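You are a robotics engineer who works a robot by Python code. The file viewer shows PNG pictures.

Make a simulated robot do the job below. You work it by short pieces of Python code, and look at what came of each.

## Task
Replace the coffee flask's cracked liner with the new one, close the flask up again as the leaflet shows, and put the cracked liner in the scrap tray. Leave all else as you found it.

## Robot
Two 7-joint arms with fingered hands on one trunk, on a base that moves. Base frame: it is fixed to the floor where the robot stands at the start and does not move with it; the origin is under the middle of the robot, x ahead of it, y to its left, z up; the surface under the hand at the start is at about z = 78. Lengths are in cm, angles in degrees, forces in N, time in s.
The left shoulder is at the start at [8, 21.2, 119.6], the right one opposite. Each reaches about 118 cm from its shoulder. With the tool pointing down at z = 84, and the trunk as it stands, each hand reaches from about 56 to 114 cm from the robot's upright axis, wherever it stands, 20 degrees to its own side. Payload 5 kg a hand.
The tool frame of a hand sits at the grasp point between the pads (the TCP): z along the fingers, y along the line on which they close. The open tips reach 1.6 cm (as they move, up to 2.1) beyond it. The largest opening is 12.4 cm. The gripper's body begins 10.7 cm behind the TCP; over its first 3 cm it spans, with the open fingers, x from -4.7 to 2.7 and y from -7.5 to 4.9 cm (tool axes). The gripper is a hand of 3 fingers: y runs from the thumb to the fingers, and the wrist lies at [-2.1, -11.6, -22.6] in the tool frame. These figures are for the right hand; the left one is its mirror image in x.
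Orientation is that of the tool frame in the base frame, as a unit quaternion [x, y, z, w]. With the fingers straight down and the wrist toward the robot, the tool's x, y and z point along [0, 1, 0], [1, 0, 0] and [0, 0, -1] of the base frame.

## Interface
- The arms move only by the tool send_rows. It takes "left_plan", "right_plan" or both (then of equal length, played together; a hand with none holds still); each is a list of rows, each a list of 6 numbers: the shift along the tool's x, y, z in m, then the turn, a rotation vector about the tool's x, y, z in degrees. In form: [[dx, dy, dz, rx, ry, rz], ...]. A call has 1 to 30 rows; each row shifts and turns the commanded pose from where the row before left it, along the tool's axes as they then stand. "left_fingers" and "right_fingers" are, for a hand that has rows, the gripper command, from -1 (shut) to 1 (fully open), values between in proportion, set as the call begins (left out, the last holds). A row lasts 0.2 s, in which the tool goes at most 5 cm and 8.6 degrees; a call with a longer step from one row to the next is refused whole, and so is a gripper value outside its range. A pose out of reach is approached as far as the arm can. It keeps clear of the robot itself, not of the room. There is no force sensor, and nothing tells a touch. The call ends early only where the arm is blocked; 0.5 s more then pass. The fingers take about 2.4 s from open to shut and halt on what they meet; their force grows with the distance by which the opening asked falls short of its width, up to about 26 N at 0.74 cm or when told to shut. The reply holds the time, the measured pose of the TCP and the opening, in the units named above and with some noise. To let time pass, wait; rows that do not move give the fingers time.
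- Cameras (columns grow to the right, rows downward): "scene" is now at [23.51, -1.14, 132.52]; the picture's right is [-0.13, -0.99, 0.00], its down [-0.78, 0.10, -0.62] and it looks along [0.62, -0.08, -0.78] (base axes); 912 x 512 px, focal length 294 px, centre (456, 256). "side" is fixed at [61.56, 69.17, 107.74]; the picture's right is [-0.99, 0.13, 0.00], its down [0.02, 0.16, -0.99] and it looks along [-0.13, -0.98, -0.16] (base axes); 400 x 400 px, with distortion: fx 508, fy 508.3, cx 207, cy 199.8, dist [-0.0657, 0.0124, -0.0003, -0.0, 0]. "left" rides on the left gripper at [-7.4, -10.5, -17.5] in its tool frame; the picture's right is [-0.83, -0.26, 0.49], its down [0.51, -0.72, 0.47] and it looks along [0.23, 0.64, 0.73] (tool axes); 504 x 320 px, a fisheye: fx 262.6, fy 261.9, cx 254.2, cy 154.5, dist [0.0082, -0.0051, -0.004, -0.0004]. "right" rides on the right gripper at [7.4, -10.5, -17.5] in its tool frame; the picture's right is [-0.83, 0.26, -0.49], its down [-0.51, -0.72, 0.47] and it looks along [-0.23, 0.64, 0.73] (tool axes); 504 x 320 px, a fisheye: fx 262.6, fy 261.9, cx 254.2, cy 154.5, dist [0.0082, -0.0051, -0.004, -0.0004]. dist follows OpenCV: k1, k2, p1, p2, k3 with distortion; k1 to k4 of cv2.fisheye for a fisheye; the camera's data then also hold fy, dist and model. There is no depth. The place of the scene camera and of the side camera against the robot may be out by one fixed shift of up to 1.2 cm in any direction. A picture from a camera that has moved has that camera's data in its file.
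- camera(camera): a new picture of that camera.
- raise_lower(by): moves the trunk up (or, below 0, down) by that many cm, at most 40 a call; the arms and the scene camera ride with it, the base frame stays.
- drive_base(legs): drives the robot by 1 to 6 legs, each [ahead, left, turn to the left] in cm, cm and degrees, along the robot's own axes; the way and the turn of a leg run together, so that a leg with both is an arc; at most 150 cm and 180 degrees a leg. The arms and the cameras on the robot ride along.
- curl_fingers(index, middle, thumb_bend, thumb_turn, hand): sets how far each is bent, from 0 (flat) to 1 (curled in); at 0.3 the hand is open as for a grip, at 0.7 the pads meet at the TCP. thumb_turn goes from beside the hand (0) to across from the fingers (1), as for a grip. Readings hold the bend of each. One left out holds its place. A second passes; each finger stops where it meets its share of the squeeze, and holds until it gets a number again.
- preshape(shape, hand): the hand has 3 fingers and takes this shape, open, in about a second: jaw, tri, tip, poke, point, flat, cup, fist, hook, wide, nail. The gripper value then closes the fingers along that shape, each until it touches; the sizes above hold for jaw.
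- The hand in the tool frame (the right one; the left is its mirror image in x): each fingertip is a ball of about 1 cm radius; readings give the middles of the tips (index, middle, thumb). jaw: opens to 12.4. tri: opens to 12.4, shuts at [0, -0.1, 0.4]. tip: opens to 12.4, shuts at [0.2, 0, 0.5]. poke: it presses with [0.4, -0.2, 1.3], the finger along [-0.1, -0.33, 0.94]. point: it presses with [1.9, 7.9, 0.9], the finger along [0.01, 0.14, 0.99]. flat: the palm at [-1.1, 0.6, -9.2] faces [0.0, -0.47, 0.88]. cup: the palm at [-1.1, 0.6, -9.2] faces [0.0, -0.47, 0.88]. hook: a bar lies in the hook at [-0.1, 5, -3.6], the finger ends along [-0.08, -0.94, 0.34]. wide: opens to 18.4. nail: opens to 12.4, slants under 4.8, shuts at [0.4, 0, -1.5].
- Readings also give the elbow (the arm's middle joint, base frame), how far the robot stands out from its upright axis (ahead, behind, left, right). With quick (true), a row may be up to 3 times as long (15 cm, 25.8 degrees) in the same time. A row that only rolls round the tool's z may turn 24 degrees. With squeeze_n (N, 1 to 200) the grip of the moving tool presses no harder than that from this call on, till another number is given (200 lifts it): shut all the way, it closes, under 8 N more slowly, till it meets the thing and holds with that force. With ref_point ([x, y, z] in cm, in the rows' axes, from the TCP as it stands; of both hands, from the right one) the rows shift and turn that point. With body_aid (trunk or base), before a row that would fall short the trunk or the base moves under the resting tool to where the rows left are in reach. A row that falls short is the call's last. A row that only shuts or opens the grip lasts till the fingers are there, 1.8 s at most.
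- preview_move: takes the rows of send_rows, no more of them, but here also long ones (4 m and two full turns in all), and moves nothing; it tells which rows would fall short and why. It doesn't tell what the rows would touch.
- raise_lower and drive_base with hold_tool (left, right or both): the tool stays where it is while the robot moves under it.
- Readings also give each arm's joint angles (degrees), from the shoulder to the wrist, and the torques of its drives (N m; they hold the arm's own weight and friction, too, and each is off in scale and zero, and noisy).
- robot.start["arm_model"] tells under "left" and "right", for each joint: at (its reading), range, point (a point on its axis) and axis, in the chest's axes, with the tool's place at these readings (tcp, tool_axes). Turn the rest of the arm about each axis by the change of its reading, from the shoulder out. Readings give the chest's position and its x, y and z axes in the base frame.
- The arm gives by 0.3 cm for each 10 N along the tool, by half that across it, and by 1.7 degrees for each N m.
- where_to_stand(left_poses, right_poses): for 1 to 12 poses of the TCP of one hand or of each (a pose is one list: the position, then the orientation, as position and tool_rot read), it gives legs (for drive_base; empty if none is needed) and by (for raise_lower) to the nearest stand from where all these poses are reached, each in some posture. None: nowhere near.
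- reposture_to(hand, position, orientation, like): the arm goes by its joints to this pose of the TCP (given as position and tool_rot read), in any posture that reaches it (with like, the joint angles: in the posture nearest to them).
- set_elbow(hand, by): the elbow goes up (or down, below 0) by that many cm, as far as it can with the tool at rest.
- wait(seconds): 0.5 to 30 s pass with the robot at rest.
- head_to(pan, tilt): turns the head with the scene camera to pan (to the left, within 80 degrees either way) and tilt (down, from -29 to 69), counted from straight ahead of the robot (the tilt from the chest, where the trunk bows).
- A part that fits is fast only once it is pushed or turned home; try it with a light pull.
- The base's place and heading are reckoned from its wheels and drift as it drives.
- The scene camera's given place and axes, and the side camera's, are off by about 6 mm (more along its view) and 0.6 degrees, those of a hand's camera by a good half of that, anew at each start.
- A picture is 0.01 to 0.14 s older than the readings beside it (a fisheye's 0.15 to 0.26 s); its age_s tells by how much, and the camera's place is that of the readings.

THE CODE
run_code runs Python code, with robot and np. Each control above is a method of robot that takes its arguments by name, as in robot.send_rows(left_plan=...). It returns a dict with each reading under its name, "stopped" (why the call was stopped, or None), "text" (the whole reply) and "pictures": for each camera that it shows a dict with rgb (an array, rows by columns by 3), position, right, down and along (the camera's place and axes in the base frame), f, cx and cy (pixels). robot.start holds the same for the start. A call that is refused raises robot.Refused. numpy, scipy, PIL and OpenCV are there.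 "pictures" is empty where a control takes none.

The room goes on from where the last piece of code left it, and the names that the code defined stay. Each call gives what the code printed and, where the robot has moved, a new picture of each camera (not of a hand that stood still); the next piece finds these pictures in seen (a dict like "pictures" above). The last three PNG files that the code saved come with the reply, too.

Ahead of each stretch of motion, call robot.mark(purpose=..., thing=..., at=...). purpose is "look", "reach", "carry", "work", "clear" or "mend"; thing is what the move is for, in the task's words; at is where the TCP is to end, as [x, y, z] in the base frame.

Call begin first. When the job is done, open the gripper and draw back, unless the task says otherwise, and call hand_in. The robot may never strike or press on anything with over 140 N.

Request:
begin()

```text
The code runs in /workdir/runs/start0.
time: 0.0
left_position: [57.2, 18.64, 102.66]
left_tool_rot: [0.708, 0.707, 0.001, -0.001]
left_width: 12.38
left_shape: jaw
left_bend: [0.3, 0.3, 0.3, 0.97]
left_fingertips: [[-0.92, 7.17, 0.42], [1.6, 7.14, 0.48], [0.05, -7.24, 0.25]]
left_joint angles: [75.7, 44.1, -28.0, 140.5, 48.3, -115.2, 56.1]
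left_joint torques: [29.02, 9.57, 12.09, 3.09, -0.84, 0.54, 0.28]
left_elbow: [35.48, 53.03, 96.96]
right_position: [70.25, -26.48, 99.13]
right_tool_rot: [0.707, 0.707, 0.0, 0.001]
right_width: 12.38
right_shape: jaw
right_bend: [0.3, 0.3, 0.3, 0.97]
right_fingertips: [[0.89, 7.05, 0.43], [-1.58, 7.15, 0.44], [0.03, -7.25, 0.24]]
right_joint angles: [64.7, 22.0, -4.3, 121.7, 24.2, -115.1, 16.4]
right_joint torques: [27.07, 5.22, 7.3, 5.11, -0.01, 1.36, -0.06]
right_elbow: [36.1, -38.84, 84.89]
trunk travel left (down, up): [-39.0, 17.3]
robot x, y, heading: [0.03, 0.01, -0.1]
stands out: [79.8, 27.4, 62.4, 47.0]
chest position: [6.33, -0.02, 120.43]
chest axes: [[0.8633, 0.0, -0.5047], [0.0, 1.0, 0.0], [0.5047, 0.0, 0.8633]]
head pan, tilt: [-7.6, 51.6]
at 0 s; pictures: scene, right, left, side
```

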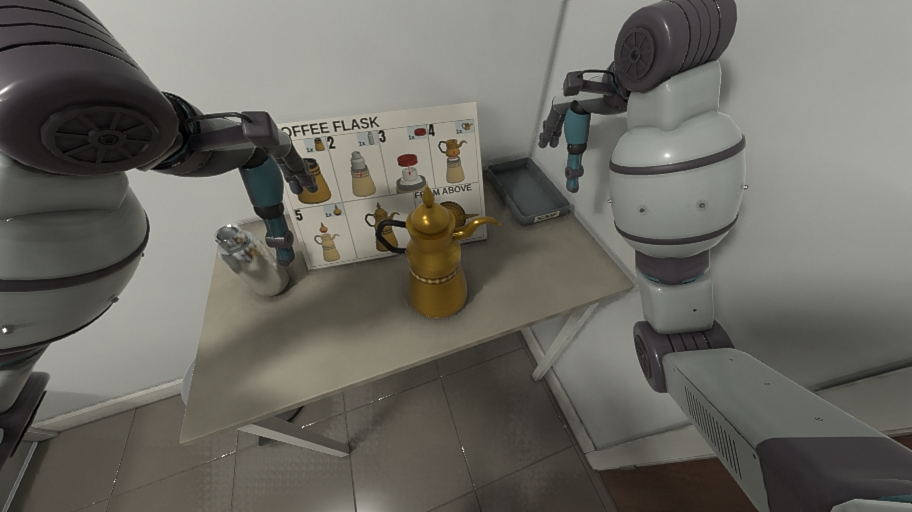

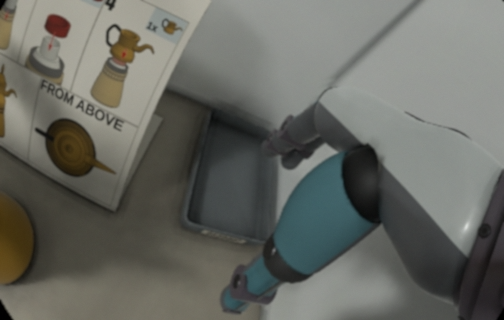

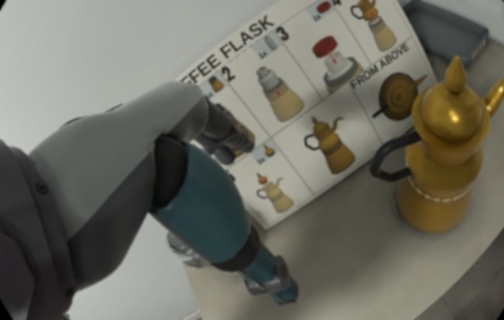

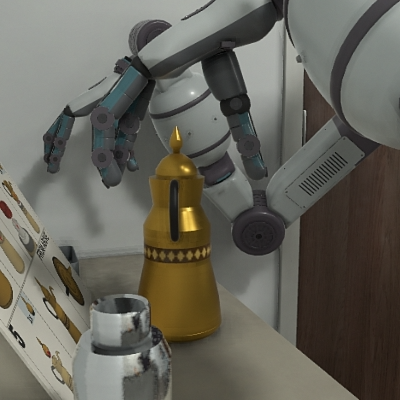

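```python
import numpy as np, cv2, os
from PIL import Image
print(robot.start.keys())
P=robot.start['pictures']
for k,v in P.items():
    print(k,{a:(b if a!='rgb' else b.shape) for a,b in v.items()})
print(robot.start['arm_model'])
def crop(img,x0,y0,x1,y1,s,name):
    im=Image.fromarray(img[y0:y1,x0:x1]).resize((int((x1-x0)*s),int((y1-y0)*s)),Image.LANCZOS)
    im.save(name)
crop(P['scene']['rgb'],270,90,520,330,5,'a.png')
crop(P['left']['rgb'],160,0,504,260,4,'b.png')
crop(P['right']['rgb'],0,0,300,300,4,'c.png')
```

```text
dict_keys(['stopped', 'text', 'time', 'left_position', 'left_tool_rot', 'left_width', 'left_shape', 'left_bend', 'left_fingertips', 'left_joint angles', 'left_joint torques', 'left_elbow', 'right_position', 'right_tool_rot', 'right_width', 'right_shape', 'right_bend', 'right_fingertips', 'right_joint angles', 'right_joint torques', 'right_elbow', 'trunk travel left (down, up)', 'robot x, y, heading', 'stands out', 'chest position', 'chest axes', 'head pan, tilt', 'pictures', 'arm_model'])
scene {'position': array([ 23.51,  -1.14, 132.52]), 'right': array([-0.1319, -0.9913,  0.    ]), 'down': array([-0.7772,  0.1034, -0.6207]), 'along': array([ 0.6153, -0.0819, -0.7841]), 'f': 294.5, 'cx': 456.0, 'cy': 256.0, 'age_s': 0.116, 'rgb': (512, 912, 3)}
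right {'position': array([ 59.64, -19.09, 116.51]), 'right': array([ 0.2635, -0.8297,  0.4921]), 'down': array([-0.7194, -0.5089, -0.4728]), 'along': array([ 0.6427, -0.2295, -0.731 ]), 'f': 262.6, 'cx': 254.2, 'cy': 154.5, 'fy': 261.9, 'dist': array([ 0.0082, -0.0051, -0.004 , -0.0004]), 'model': 'fisheye', 'age_s': 0.188, 'rgb': (320, 504, 3)}
left {'position': array([ 46.68,  11.14, 120.25]), 'right': array([-0.2619, -0.83  , -0.4925]), 'down': array([-0.7223,  0.507 , -0.4703]), 'along': array([ 0.64  ,  0.2326, -0.7323]), 'f': 262.6, 'cx': 254.2, 'cy': 154.5, 'fy': 261.9, 'dist': array([ 0.0082, -0.0051, -0.004 , -0.0004]), 'model': 'fisheye', 'age_s': 0.231, 'rgb': (320, 504, 3)}
side {'position': array([ 61.56,  69.17, 107.74]), 'right': array([-0.9914,  0.1306,  0.    ]), 'down': array([ 0.0211,  0.1599, -0.9869]), 'along': array([-0.1289, -0.9785, -0.1613]), 'f': 508.0, 'cx': 207.0, 'cy': 199.8, 'fy': 508.3, 'dist': array([-0.0657,  0.0124, -0.0003, -0.    ,  0.    ]), 'model': 'radial', 'age_s': 0.106, 'rgb': (400, 400, 3)}
{'left': {'at': [75.68, 44.08, -27.97, 140.5, 48.34, -115.17, 56.1], 'range': [[-66.0, 170.0], [-23.0, 147.0], [-147.0, 147.0], [2.0, 144.0], [-164.0, 164.0], [-115.0, 115.0], [-172.0, 172.0]], 'point': [[2.0, 12.79, 0.0], [2.0, 21.17, 0.0], [11.99, 31.16, -2.55], [37.22, 53.24, -5.71], [37.5, 43.28, 4.93], [31.58, 20.73, 23.85], [36.66, 20.73, 21.73]], 'axis': [[0.0, -1.0, 0.0], [0.2473, 0.0, 0.969], [-0.6961, -0.6956, 0.1776], [0.4793, -0.6345, -0.6064], [0.1972, 0.7511, -0.63], [-0.3202, -0.558, -0.7655], [-0.9225, -0.0002, 0.3861]], 'slides': [False, False, False, False, False, False, False], 'tcp': [52.96, 18.6, 10.22], 'tool_axes': [[-0.0003, 1.0, -0.0002], [0.8635, 0.0004, 0.5044], [0.5044, 0.0, -0.8635]]}, 'right': {'at': [64.72, 22.04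, -4.25, 121.67, 24.15, -115.09, 16.39], 'range': [[-66.0, 170.0], [-23.0, 147.0], [-147.0, 147.0], [2.0, 144.0], [-164.0, 164.0], [-115.0, 115.0], [-172.0, 172.0]], 'point': [[2.0, -12.8, 0.0], [2.0, -21.17, 0.0], [14.03, -26.56, -5.68], [43.72, -38.88, -15.74], [46.33, -36.29, -1.63], [44.65, -28.61, 27.35], [49.72, -28.61, 25.23]], 'axis': [[0.0, -1.0, 0.0], [-0.427, 0.0, -0.9042], [0.8382, -0.3753, -0.3958], [-0.3067, -0.9244, 0.2268], [-0.0562, 0.2555, 0.9652], [0.1089, -0.9594, 0.2603], [0.9226, 0.0001, -0.3857]], 'slides': [False, False, False, False, False, False, False], 'tcp': [66.03, -26.48, 13.73], 'tool_axes': [[-0.0001, 1.0, 0.0], [0.8633, 0.0, 0.5047], [0.5047, 0.0001, -0.8633]]}}
at 0 s; pictures: a.png, b.png, c.png
```

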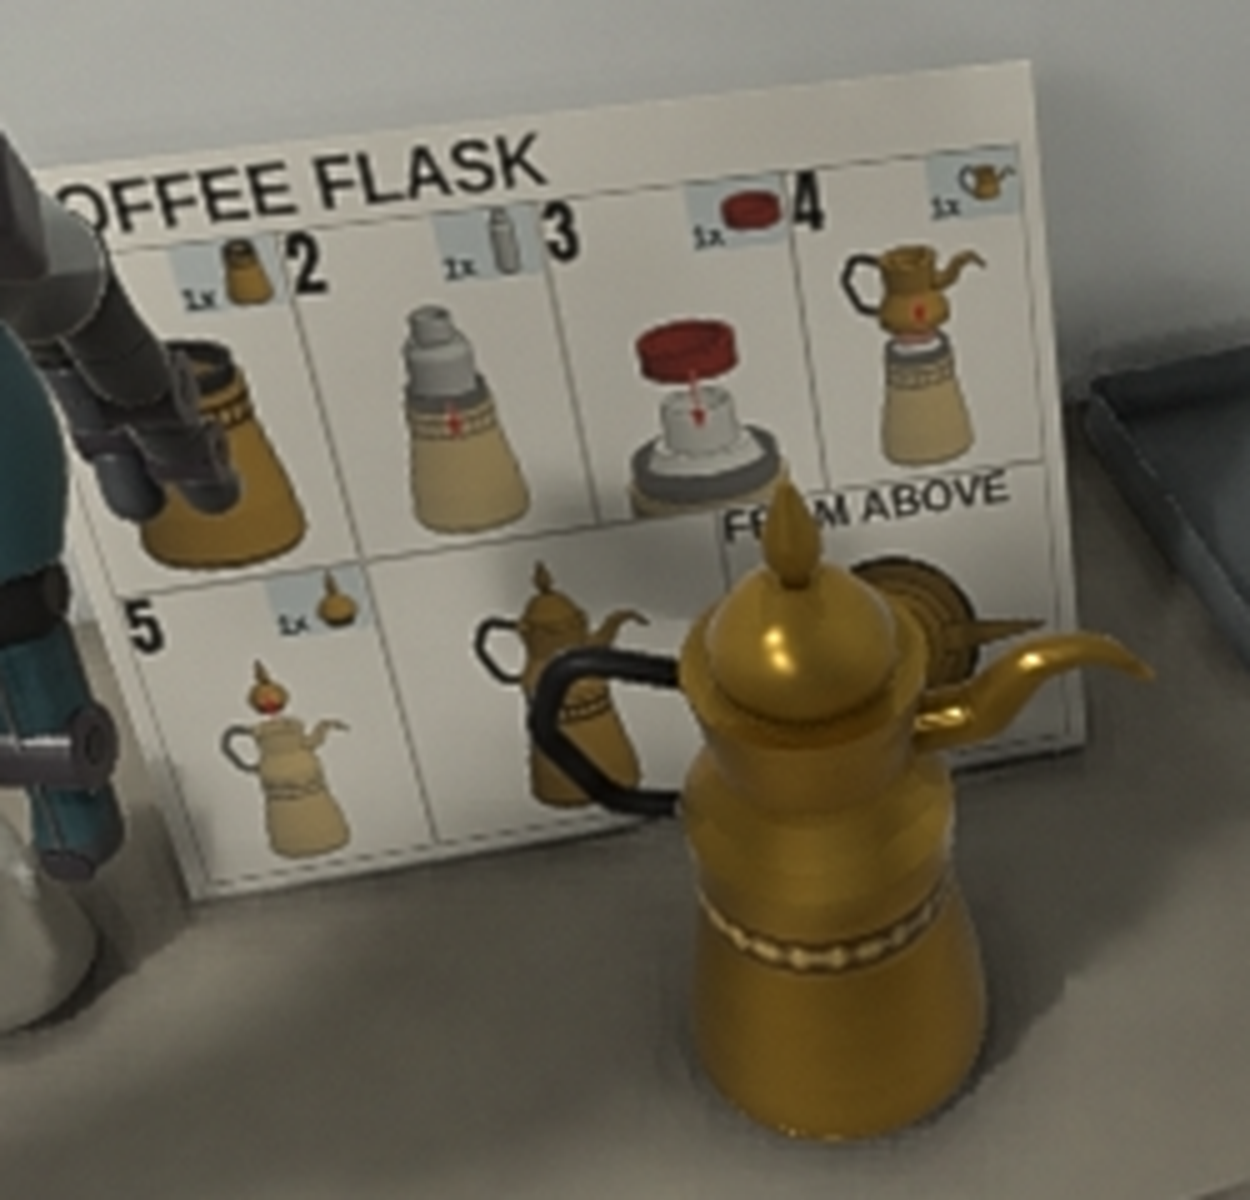

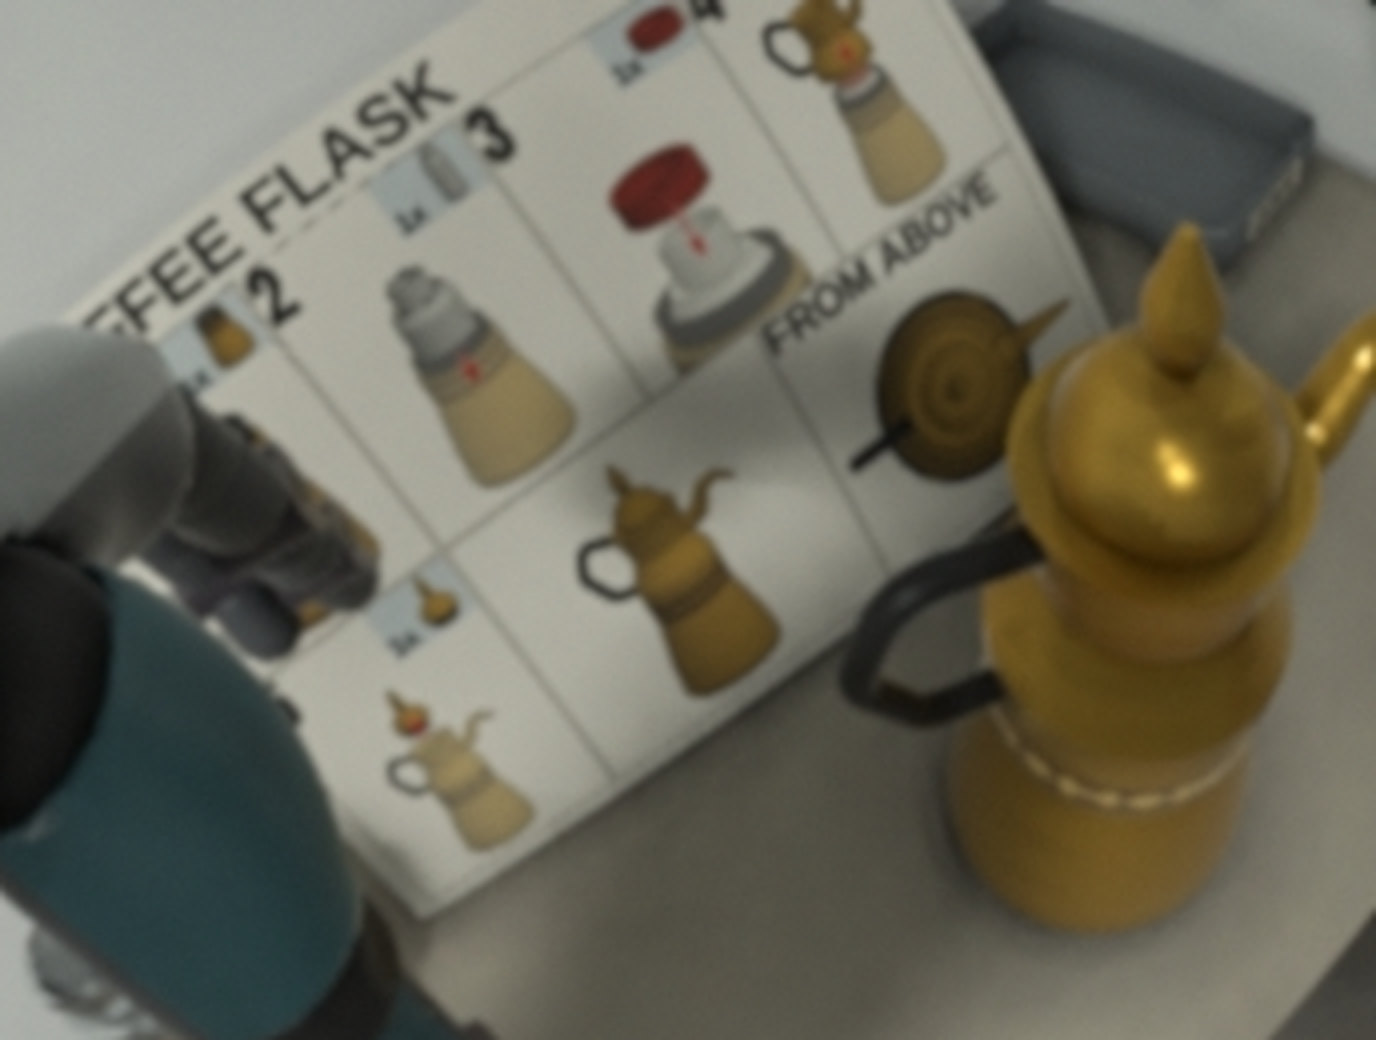

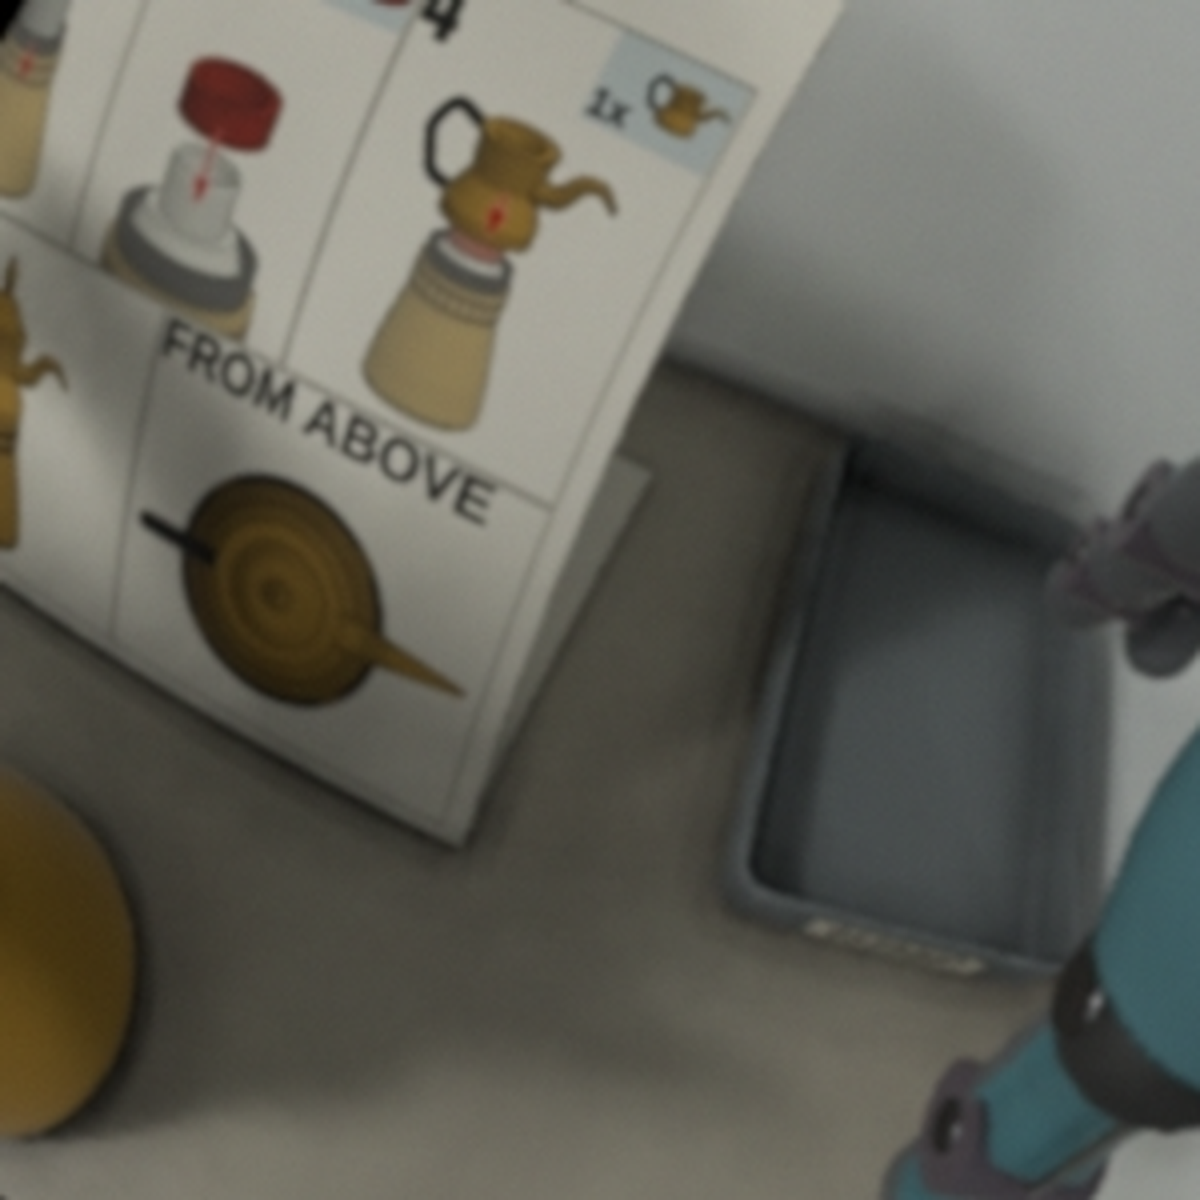

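```python
from scipy.spatial.transform import Rotation as Rot
def avg(cam,n=8):
    ims=[];p=None
    for i in range(n):
        r=robot.camera(camera=cam); p=r['pictures'][cam]; ims.append(p['rgb'].astype(float))
    p=dict(p); p['rgb']=np.clip(np.mean(ims,0),0,255).astype(np.uint8)
    return p
def ray(p,u,v):
    fx=p['f']; fy=p.get('fy',fx)
    K=np.array([[fx,0,p['cx']],[0,fy,p['cy']],[0,0,1.]])
    pt=np.array([[[u,v]]],float)
    m=p.get('model')
    if m=='fisheye': x,y=cv2.fisheye.undistortPoints(pt,K,np.array(p['dist'],float))[0,0]
    elif m=='radial': x,y=cv2.undistortPoints(pt,K,np.array(p['dist'],float))[0,0]
    else: x,y=(u-p['cx'])/fx,(v-p['cy'])/fy
    d=x*np.array(p['right'])+y*np.array(p['down'])+np.array(p['along'])
    return np.array(p['position'],float),d/np.linalg.norm(d)
def proj(p,X):
    X=np.atleast_2d(np.array(X,float))-np.array(p['position'])
    c=np.stack([X@np.array(p['right']),X@np.array(p['down']),X@np.array(p['along'])],1)
    fx=p['f']; fy=p.get('fy',fx)
    x=c[:,0]/c[:,2]; y=c[:,1]/c[:,2]
    m=p.get('model')
    if m=='fisheye':
        rr=np.hypot(c[:,0],c[:,1]); th=np.arctan2(rr,c[:,2]); k=p['dist']
        td=th*(1+k[0]*th**2+k[1]*th**4+k[2]*th**6+k[3]*th**8)
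        x=td*c[:,0]/np.maximum(rr,1e-9); y=td*c[:,1]/np.maximum(rr,1e-9)
    elif m=='radial':
        k1,k2,p1,p2,k3=p['dist']; r2=x*x+y*y; s=1+k1*r2+k2*r2**2+k3*r2**3
        x,y=x*s+2*p1*x*y+p2*(r2+2*x*x), y*s+p1*(r2+2*y*y)+2*p2*x*y
    return np.stack([fx*x+p['cx'],fy*y+p['cy']],1)
def onz(p,u,v,z):
    o,d=ray(p,u,v); return o+d*(z-o[2])/d[2]
def tri(*obs):
    A=np.zeros((3,3));b=np.zeros(3);rs=[]
    for p,u,v in obs:
        o,d=ray(p,u,v); M=np.eye(3)-np.outer(d,d); A+=M;b+=M@o; rs.append((o,M))
    X=np.linalg.solve(A,b)
    return X,[round(float(np.linalg.norm(M@(X-o))),2) for o,M in rs]
from PIL import ImageDraw
def view(p,x0,y0,x1,y1,s,name,grid=10,pts=None,gain=1.0,lines=None,gamma=1.0):
    img=p['rgb'] if isinstance(p,dict) else p
    a=img[y0:y1,x0:x1].astype(float)
    a=np.clip(255*(np.clip(a*gain/255,0,1))**gamma,0,255).astype(np.uint8)
    im=Image.fromarray(a).resize((int((x1-x0)*s),int((y1-y0)*s)),Image.BICUBIC)
    d=ImageDraw.Draw(im)
    T=lambda u,v:((u-x0+0.5)*s,(v-y0+0.5)*s)
    if grid:
        for u in range((x0//grid+1)*grid,x1,grid):
            X=T(u,0)[0]; d.line([(X,0),(X,8)],fill=(0,255,255)); d.text((X-8,10),str(u),fill=(0,255,255))
            for v in range((y0//grid+1)*grid,y1,grid):
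                Y=T(0,v)[1]; d.ellipse([X-1,Y-1,X+1,Y+1],fill=(0,255,255))
        for v in range((y0//grid+1)*grid,y1,grid):
            Y=T(0,v)[1]; d.line([(0,Y),(8,Y)],fill=(0,255,255)); d.text((10,Y-5),str(v),fill=(0,255,255))
    if pts is not None:
        for u,v in pts:
            X,Y=T(u,v); d.ellipse([X-1.5,Y-1.5,X+1.5,Y+1.5],fill=(255,0,255))
    if lines is not None:
        for L in lines:
            d.line([T(u,v) for u,v in L],fill=(255,0,255))
    im.save(name)
S0={c:avg(c) for c in ['scene','side','left','right']}
view(S0['side'],120,110,250,350,5,'a.png')
view(S0['scene'],360,170,520,330,7,'b.png')
view(S0['scene'],190,200,320,320,8,'c.png')
```

```text
at 0 s; pictures: a.png, b.png, c.png
```

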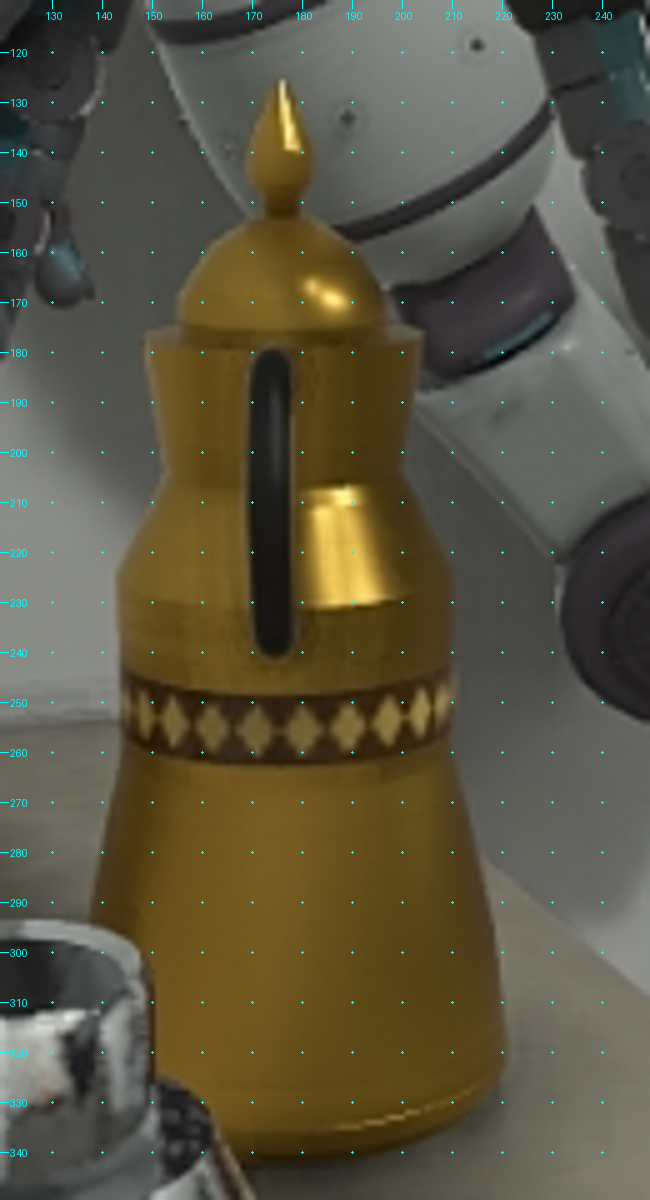

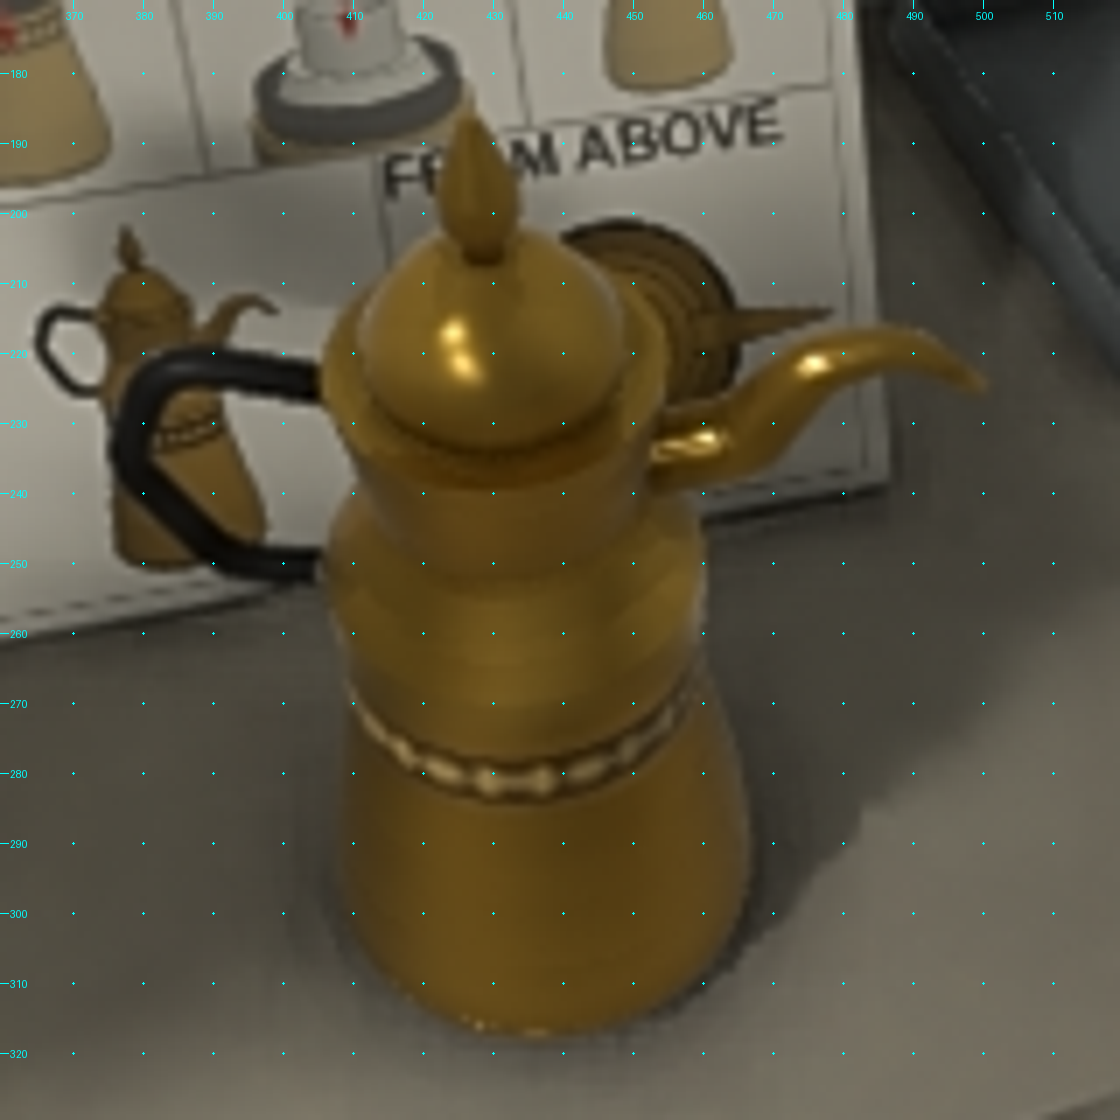

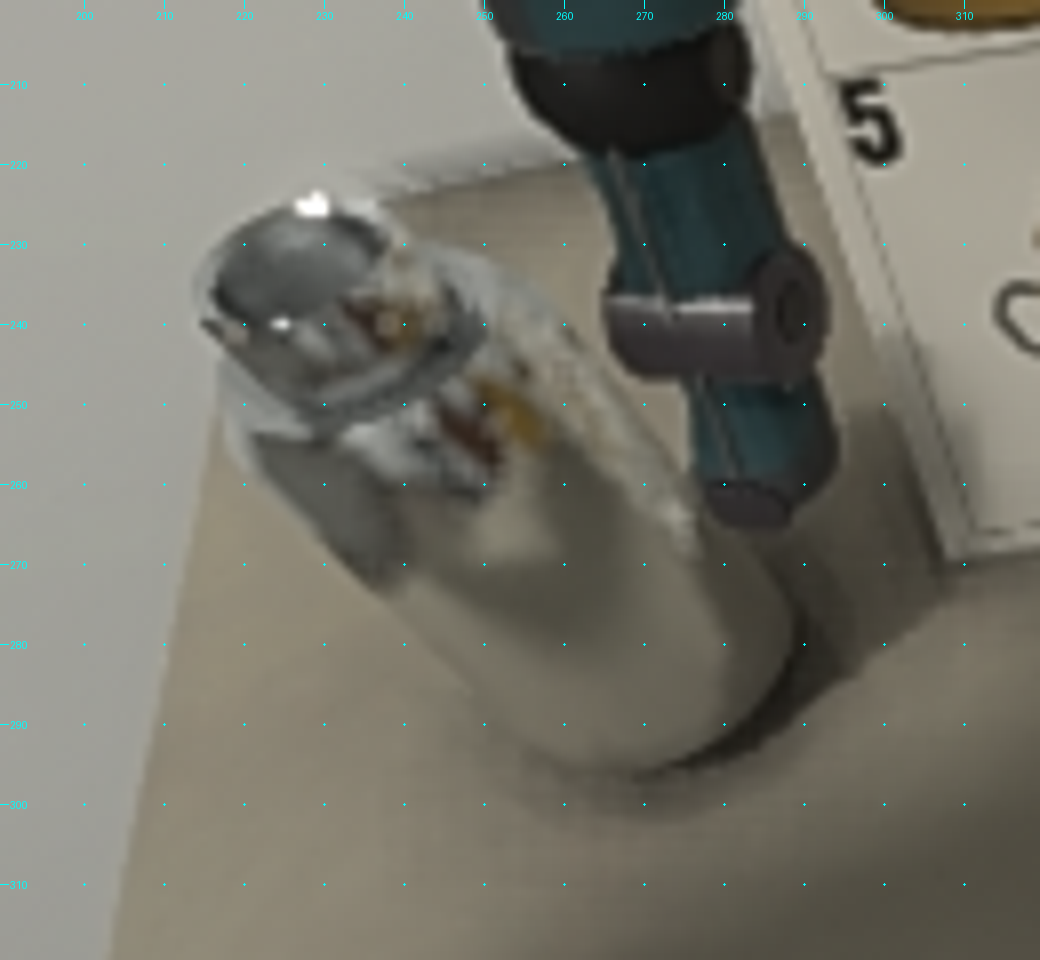

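```python
view(S0['left'],350,40,504,250,6,'a.png')
view(S0['side'],0,130,260,400,4,'b.png',grid=20,gamma=0.8)
view(S0['scene'],470,140,650,320,6,'c.png',gamma=0.8)
```

```text
at 0 s; pictures: a.png, b.png, c.png
```

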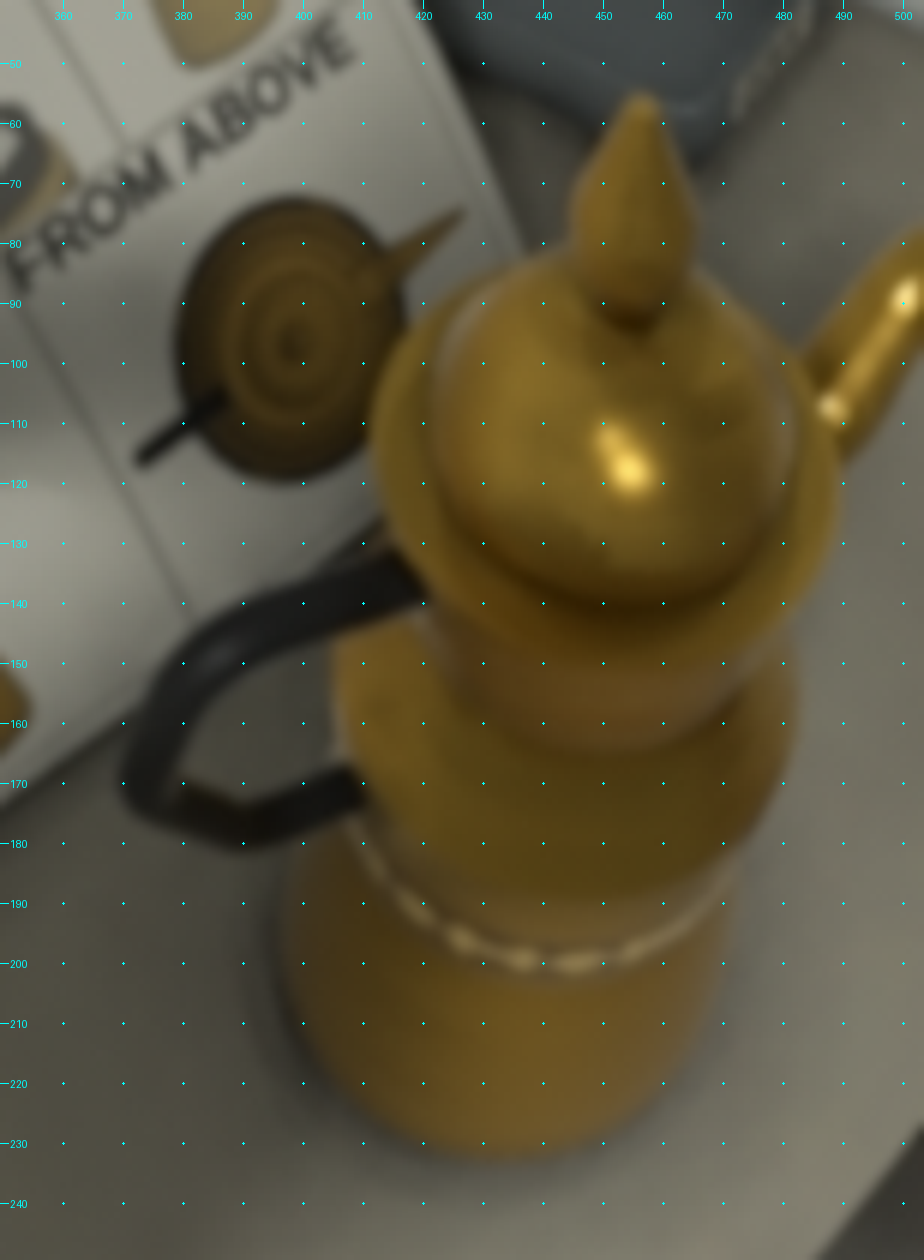

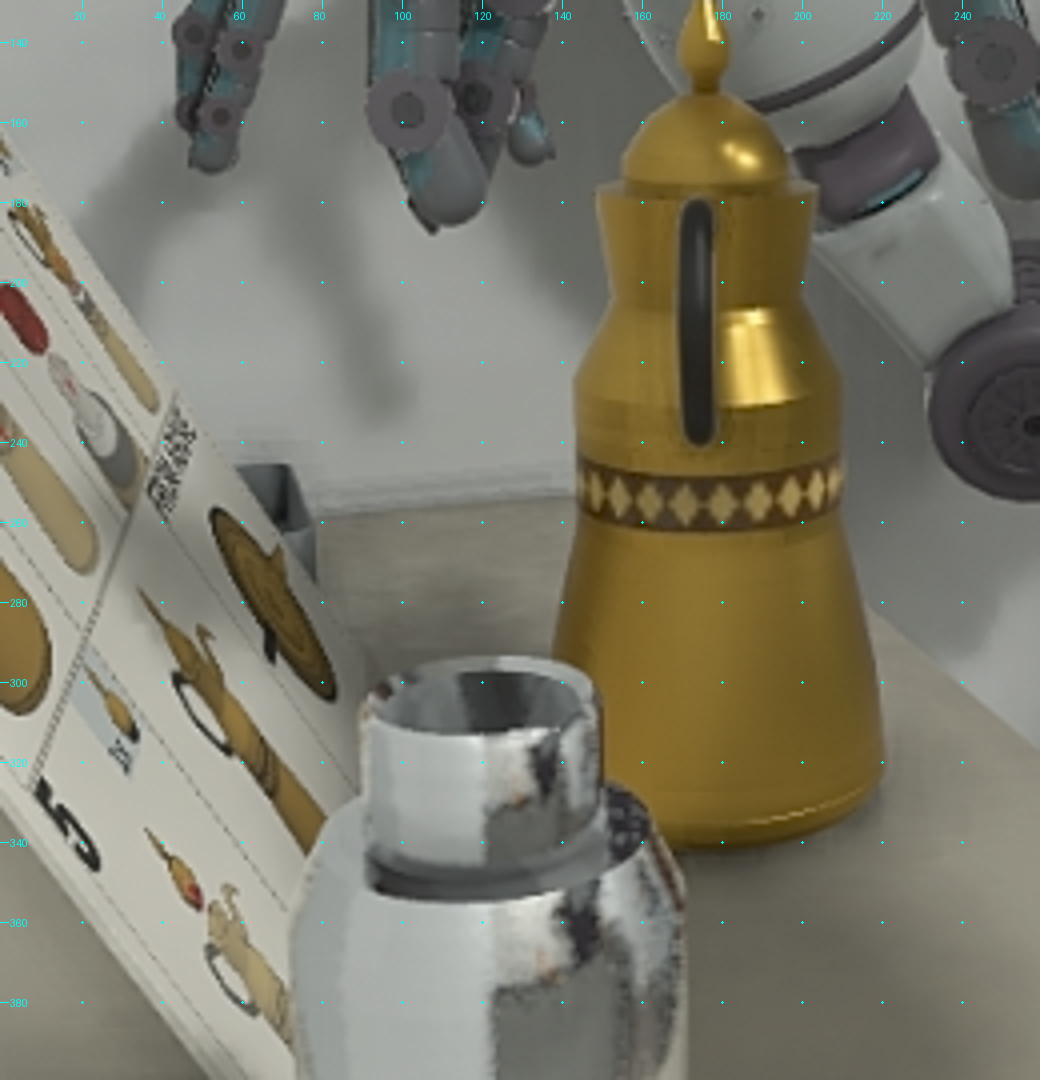

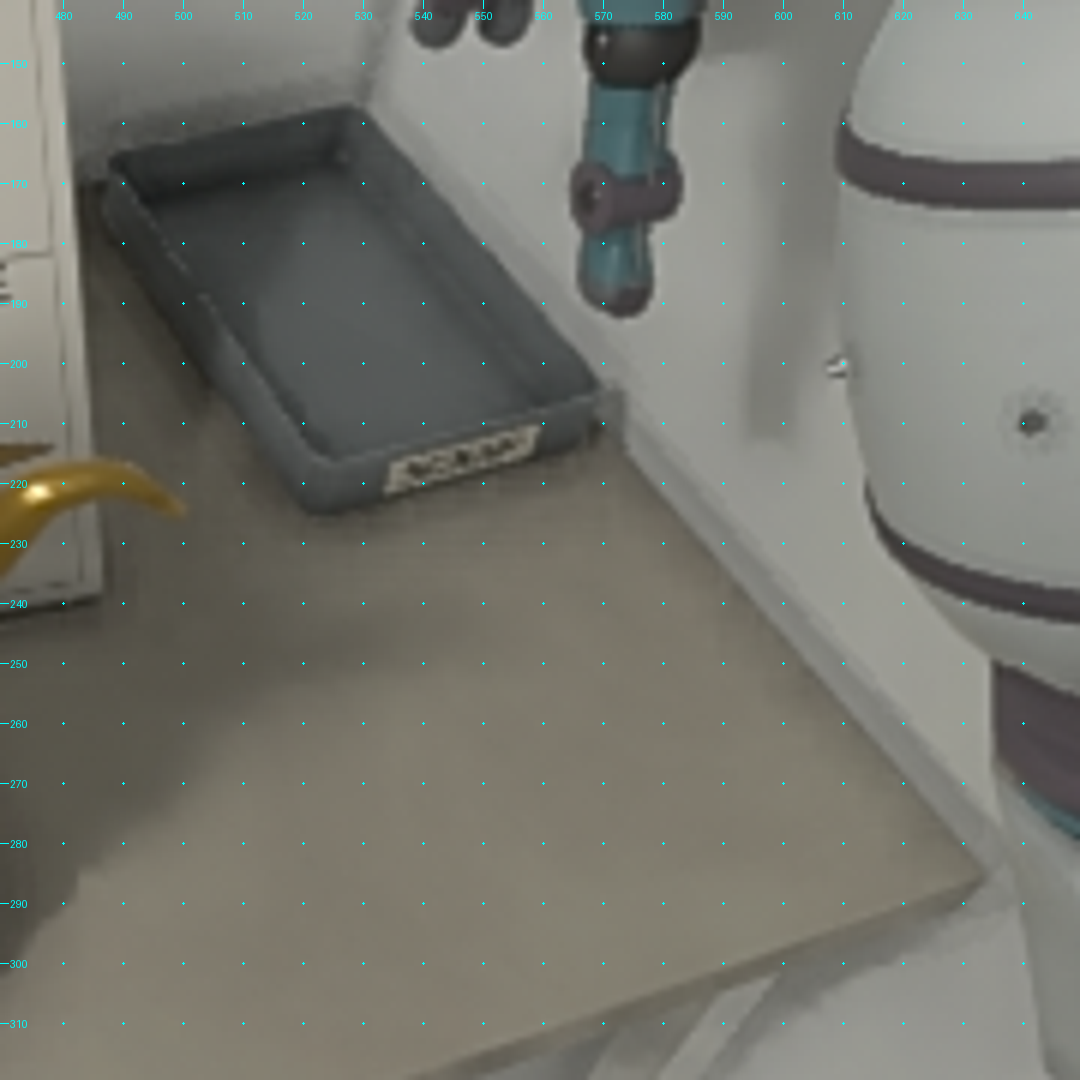

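```python
sc,sd,lf,rt=S0['scene'],S0['side'],S0['left'],S0['right']
print('tip',tri((sc,426.3,185.5),(sd,175.8,125.5),(lf,456.2,56.5)))
print('tip sc-sd',tri((sc,426.3,185.5),(sd,175.8,125.5)))
print('tip lf-sd',tri((lf,456.2,56.5),(sd,175.8,125.5)))
print('tip lf-sc',tri((lf,456.2,56.5),(sc,426.3,185.5)))
print('bulb',tri((sc,427.8,197.5),(sd,175.5,141.5),(lf,454.7,77.5)))
print('liner mouth',tri((sc,226.5,232.5),(sd,119.5,303.5)))
print('leaflet BR',tri((sc,486.3,239),(rt,115.8,211.5)))
print('leaflet BL',tri((sc,308,269.5),(lf,265.5,229.5)))
print('leaflet TR',tri((sc,475.8,102),(rt,211,0)))
for n,(u,v) in dict(tFL=(181,441),tFR=(633.5,285.5),tBL=(219,226),tBR=(531,162),lBL=(308,269.5),lBR=(486.3,239),trayFLb=(522,225),trayFRb=(568,212)).items():
    print(n,onz(sc,u,v,78).round(1))
print('tray FL top',tri((sc,523,216.5),(rt,185,223)))
print('tray BL top',tri((sc,488,165.5),(rt,211,110)))
for z in (81,82,83):
  print(z,[onz(sc,u,v,z).round(1) for u,v in [(523,216.5),(569,205),(529,157),(488,165.5)]])
```

```text
tip (array([ 56.72934757,  -1.20117869, 106.50295343]), [0.23, 0.13, 0.25])
tip sc-sd (array([ 56.63294784,  -1.40874836, 106.60902464]), [0.06, 0.06])
tip lf-sd (array([ 56.64306463,  -0.81581909, 106.57696259]), [0.0, 0.0])
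tip lf-sc (array([ 57.14157785,  -1.36462353, 106.1163346 ]), [0.14, 0.14])
bulb (array([ 56.7728949 ,  -1.22787126, 104.30386273]), [0.25, 0.13, 0.27])
liner mouth (array([63.42474804, 33.9513288 , 94.65853238]), [0.21, 0.21])
leaflet BR (array([ 69.85865734, -14.655758  ,  78.9640724 ]), [0.1, 0.1])
leaflet BL (array([65.91513658, 26.79573582, 79.10731231]), [0.26, 0.26])
leaflet TR (array([ 83.44573746, -13.12763896, 105.35075158]), [0.02, 0.02])
tFL [35.1 41.1 78. ]
tFR [ 53.  -44.2  78. ]
tBL [84.1 52.2 78. ]
tBR [100.7 -35.3  78. ]
lBL [66.9 27.1 78. ]
lBR [ 70.6 -15.   78. ]
trayFLb [ 74.1 -25.   78. ]
trayFRb [ 77.2 -38.5  78. ]
tray FL top (array([ 72.14031665, -23.78965507,  83.09647809]), [0.01, 0.01])
tray BL top (array([ 91.46874262, -19.13232276,  84.41214864]), [0.1, 0.1])
81 [array([ 74.2, -24.8,  81. ]), array([ 76.8, -37.7,  81. ]), array([ 99.1, -33.6,  81. ]), array([ 96.4, -20.4,  81. ])]
82 [array([ 73.2, -24.3,  82. ]), array([ 75.7, -37. ,  82. ]), array([ 97.6, -33. ,  82. ]), array([ 95., -20.,  82.])]
83 [array([ 72.2, -23.8,  83. ]), array([ 74.7, -36.3,  83. ]), array([ 96.1, -32.3,  83. ]), array([ 93.6, -19.6,  83. ])]
at 0 s; pictures: none, as the robot has not moved
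```

```python
def prof(p,u,v,ax):
    o,d=ray(p,u,v)
    t=((ax[0]-o[0])*d[0]+(ax[1]-o[1])*d[1])/(d[0]**2+d[1]**2)
    X=o+t*d; 
    s=np.sign((X[:2]-ax)@np.array(p['right'])[:2])
    return round(float(s*np.linalg.norm(X[:2]-ax)),2),round(float(X[2]),2)
ax=np.array([56.65,-1.0])
for n,l,r in [('bulb',(169,141.5),(182,141.5)),('stem',(172,151),(179.3,151)),('dome',(155,173),(197,173)),('rim',(148.6,177),(204,177)),('waist',(152.7,204),(200.3,203)),('sh',(143,225),(210.3,224)),('bandtop',(143.7,243),(210.3,242.5)),('bandbot',(143.8,257),(210.3,256)),('b',(138,290),(217.3,290)),('base',(135,318),(221,318))]:
    print(n,prof(sd,*l,ax),prof(sd,*r,ax))
def circ(c,r,z,n=72):
    a=np.linspace(0,2*np.pi,n+1); return np.stack([c[0]+r*np.cos(a),c[1]+r*np.sin(a),np.full(n+1,z)],1)
def pose(r,h):
    return np.array(r[h+'_position'],float),Rot.from_quat(r[h+'_tool_rot'])
tips=[]
for h in ('left','right'):
    p,R=pose(robot.start,h); tips+=list(p+R.apply(robot.start[h+'_fingertips']))
tips=np.array(tips); print(tips)
view(sd,20,100,300,220,5,'a.png',pts=proj(sd,tips))
view(sc,250,130,350,280,7,'b.png',pts=proj(sc,tips))
view(sc,520,110,610,210,8,'c.png',pts=proj(sc,tips))
axl=np.array([63.4,33.95])
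for n,l,r in [('mouth',(89.5,305),(149.5,303)),('neckbot',(90.5,338),(150.5,333)),('sh',(78,345),(165,340)),('body',(72,372),(171,360)),('body2',(73,398),(171.5,398))]:
    print(n,prof(sd,*l,axl),prof(sd,*r,axl))
```

```text
bulb (-0.93, 104.39) (0.86, 104.39)
stem (-0.53, 103.09) (0.47, 103.08)
dome (-2.91, 100.07) (2.91, 100.03)
rim (-3.8, 99.53) (3.88, 99.47)
waist (-3.3, 95.73) (3.36, 95.8)
sh (-4.71, 92.79) (4.76, 92.81)
bandtop (-4.67, 90.19) (4.76, 90.13)
bandbot (-4.7, 88.15) (4.77, 88.15)
b (-5.63, 83.32) (5.78, 83.1)
base (-6.17, 79.13) (6.34, 78.85)
[[ 64.36869333  17.71105762 102.23738665]
 [ 64.34225531  20.23125705 102.18451061]
 [ 49.9600784   18.70093965 102.41015681]
 [ 77.30060204 -25.59060204  98.70871372]
 [ 77.40061361 -28.06061361  98.70234882]
 [ 63.00034674 -26.45034674  98.87970346]]
mouth (-1.99, 94.58) (2.28, 94.46)
neckbot (-2.02, 92.07) (2.3, 92.15)
sh (-2.92, 91.66) (3.35, 91.59)
body (-3.45, 89.65) (3.77, 90.01)
body2 (-3.49, 87.59) (3.76, 86.91)
at 0 s; pictures: a.png, b.png, c.png
```

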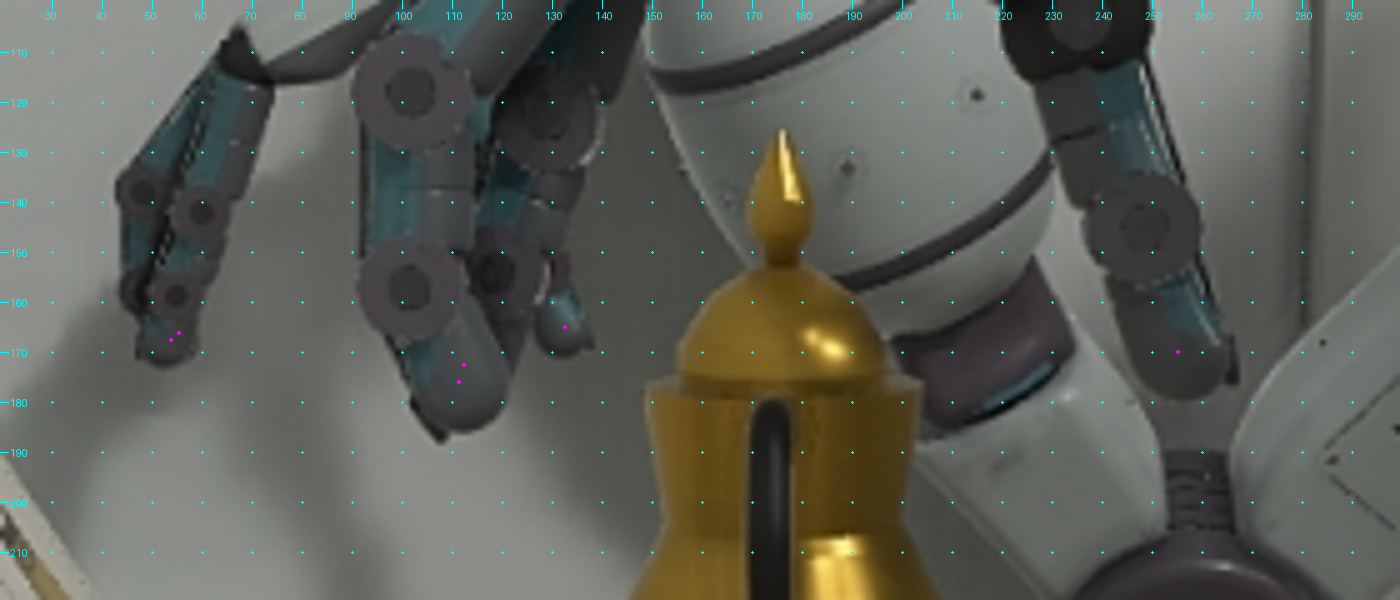

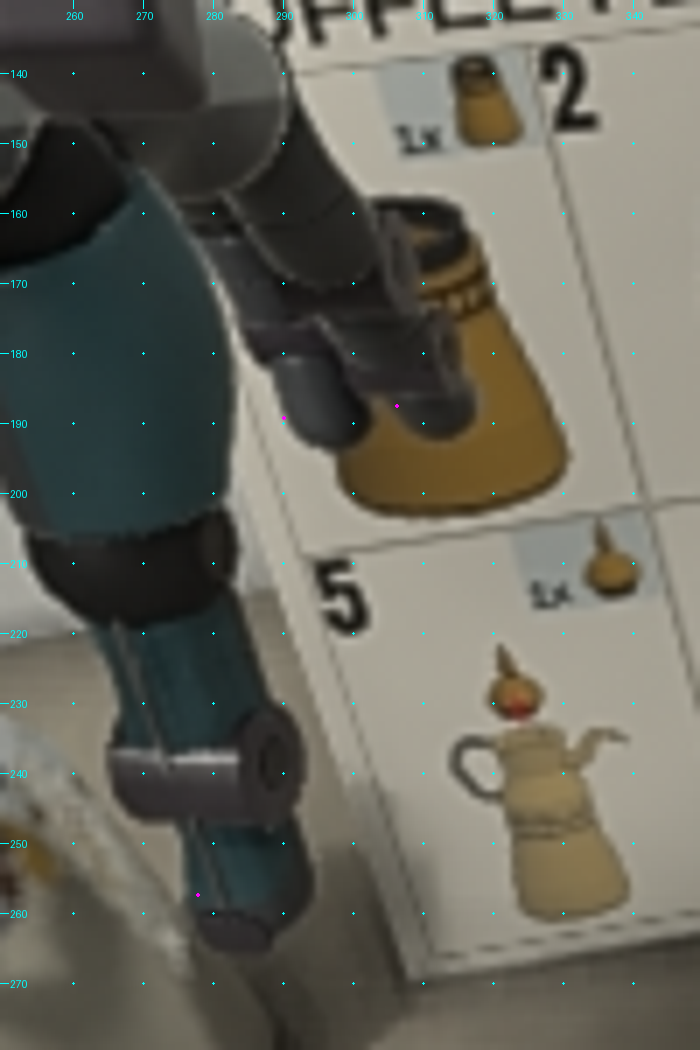

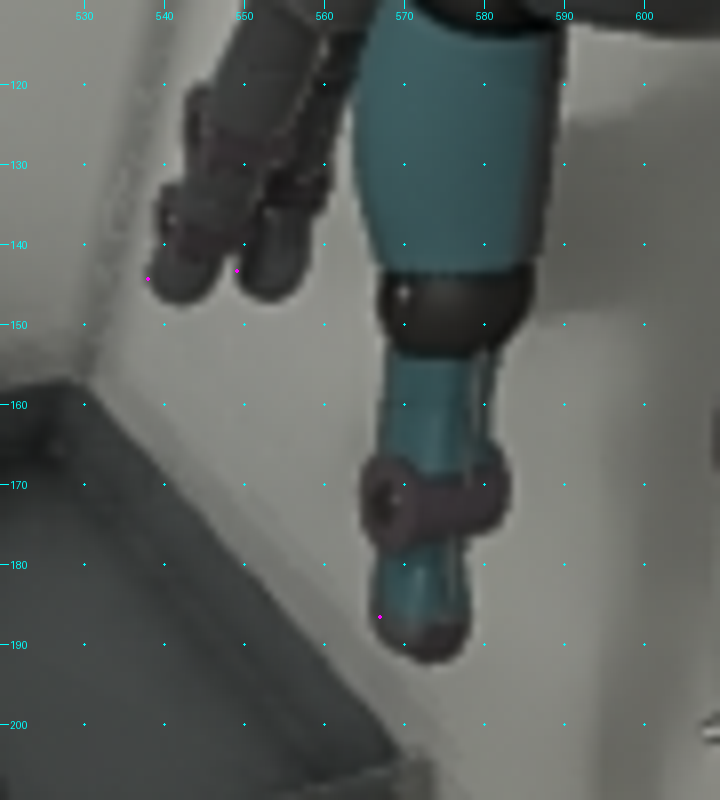

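```python
from scipy.optimize import least_squares
AM=robot.start['arm_model']
def fk(h,q,chest):
    m=AM[h]; cp,cR=chest
    R=np.eye(3); t=np.zeros(3); pts=[]
    for i in range(7):
        p=np.array(m['point'][i]); a=np.array(m['axis'][i]); a=a/np.linalg.norm(a)
        pts.append(R@p+t)
        Ri=Rot.from_rotvec(a*np.radians(q[i]-m['at'][i])).as_matrix()
        t=R@(p-Ri@p)+t; R=R@Ri
    tcp=R@np.array(m['tcp'])+t; Rt=R@np.array(m['tool_axes']).T
    return cp+cR@tcp, cR@Rt, np.array([cp+cR@p for p in pts])
def chest_of(r): return np.array(r['chest position'],float), np.array(r['chest axes'],float).T
ch0=chest_of(robot.start)
for h in ('left','right'):
    p,R,pts=fk(h,AM[h]['at'],ch0); print(p.round(1),R.round(2),pts.round(1))
for u,v in [(525,330),(560,400),(592,468),(604,470),(680,455),(840,385),(900,370)]:
    print((u,v),onz(sc,u,v,0).round(1))
view(sc,480,260,912,512,3,'a.png',grid=20,gamma=0.7)
view(lf,190,90,330,320,5,'b.png',gamma=0.7,pts=proj(lf,tips[:3]))
view(rt,200,100,340,320,5,'c.png',gamma=0.7,pts=proj(rt,tips[3:]))
r=robot.preview_move(right_plan=[[0.255,-0.135,-0.055,0,0,0]]); print(r['text']); print(r.keys())
```

```text
[ 57.2  18.6 102.5] [[-0.  1. -0.]
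 [ 1.  0.  0.]
 [-0. -0. -1.]] [[  8.1  12.8 119.4]
 [  8.1  21.2 119.4]
 [ 15.4  31.1 112.2]
 [ 35.6  53.2  96.7]
 [ 41.2  43.3 105.8]
 [ 45.6  20.7 125.1]
 [ 48.9  20.7 120.7]]
[ 70.3 -26.5  99. ] [[-0.  1.  0.]
 [ 1.  0.  0.]
 [ 0. -0. -1.]] [[  8.1 -12.8 119.4]
 [  8.1 -21.2 119.4]
 [ 15.6 -26.6 108.4]
 [ 36.1 -38.9  84.8]
 [ 45.5 -36.3  95.6]
 [ 58.7 -28.6 121.5]
 [ 62.  -28.6 117.1]]
(525, 330) [ 78.4 -41.8   0. ]
(560, 400) [ 46.5 -47.6   0. ]
(592, 468) [ 23.  -51.2   0. ]
(604, 470) [ 21.8 -55.3   0. ]
(680, 455) [ 22.4 -85.5   0. ]
(840, 385) [  36.4 -167.9    0. ]
(900, 370) [  38.5 -199.9    0. ]
every row is in reach
right fingertips at the last pose, as now bent (base frame): [[63.8, -0.1, 104.2], [63.9, -2.6, 104.1], [49.5, -1.0, 104.4]]
dict_keys(['stopped', 'text', 'every row is in reach', 'right fingertips at the last pose, as now bent (base frame)', 'pictures'])
at 0 s; pictures: scene, side, a.png, b.png, c.png
```

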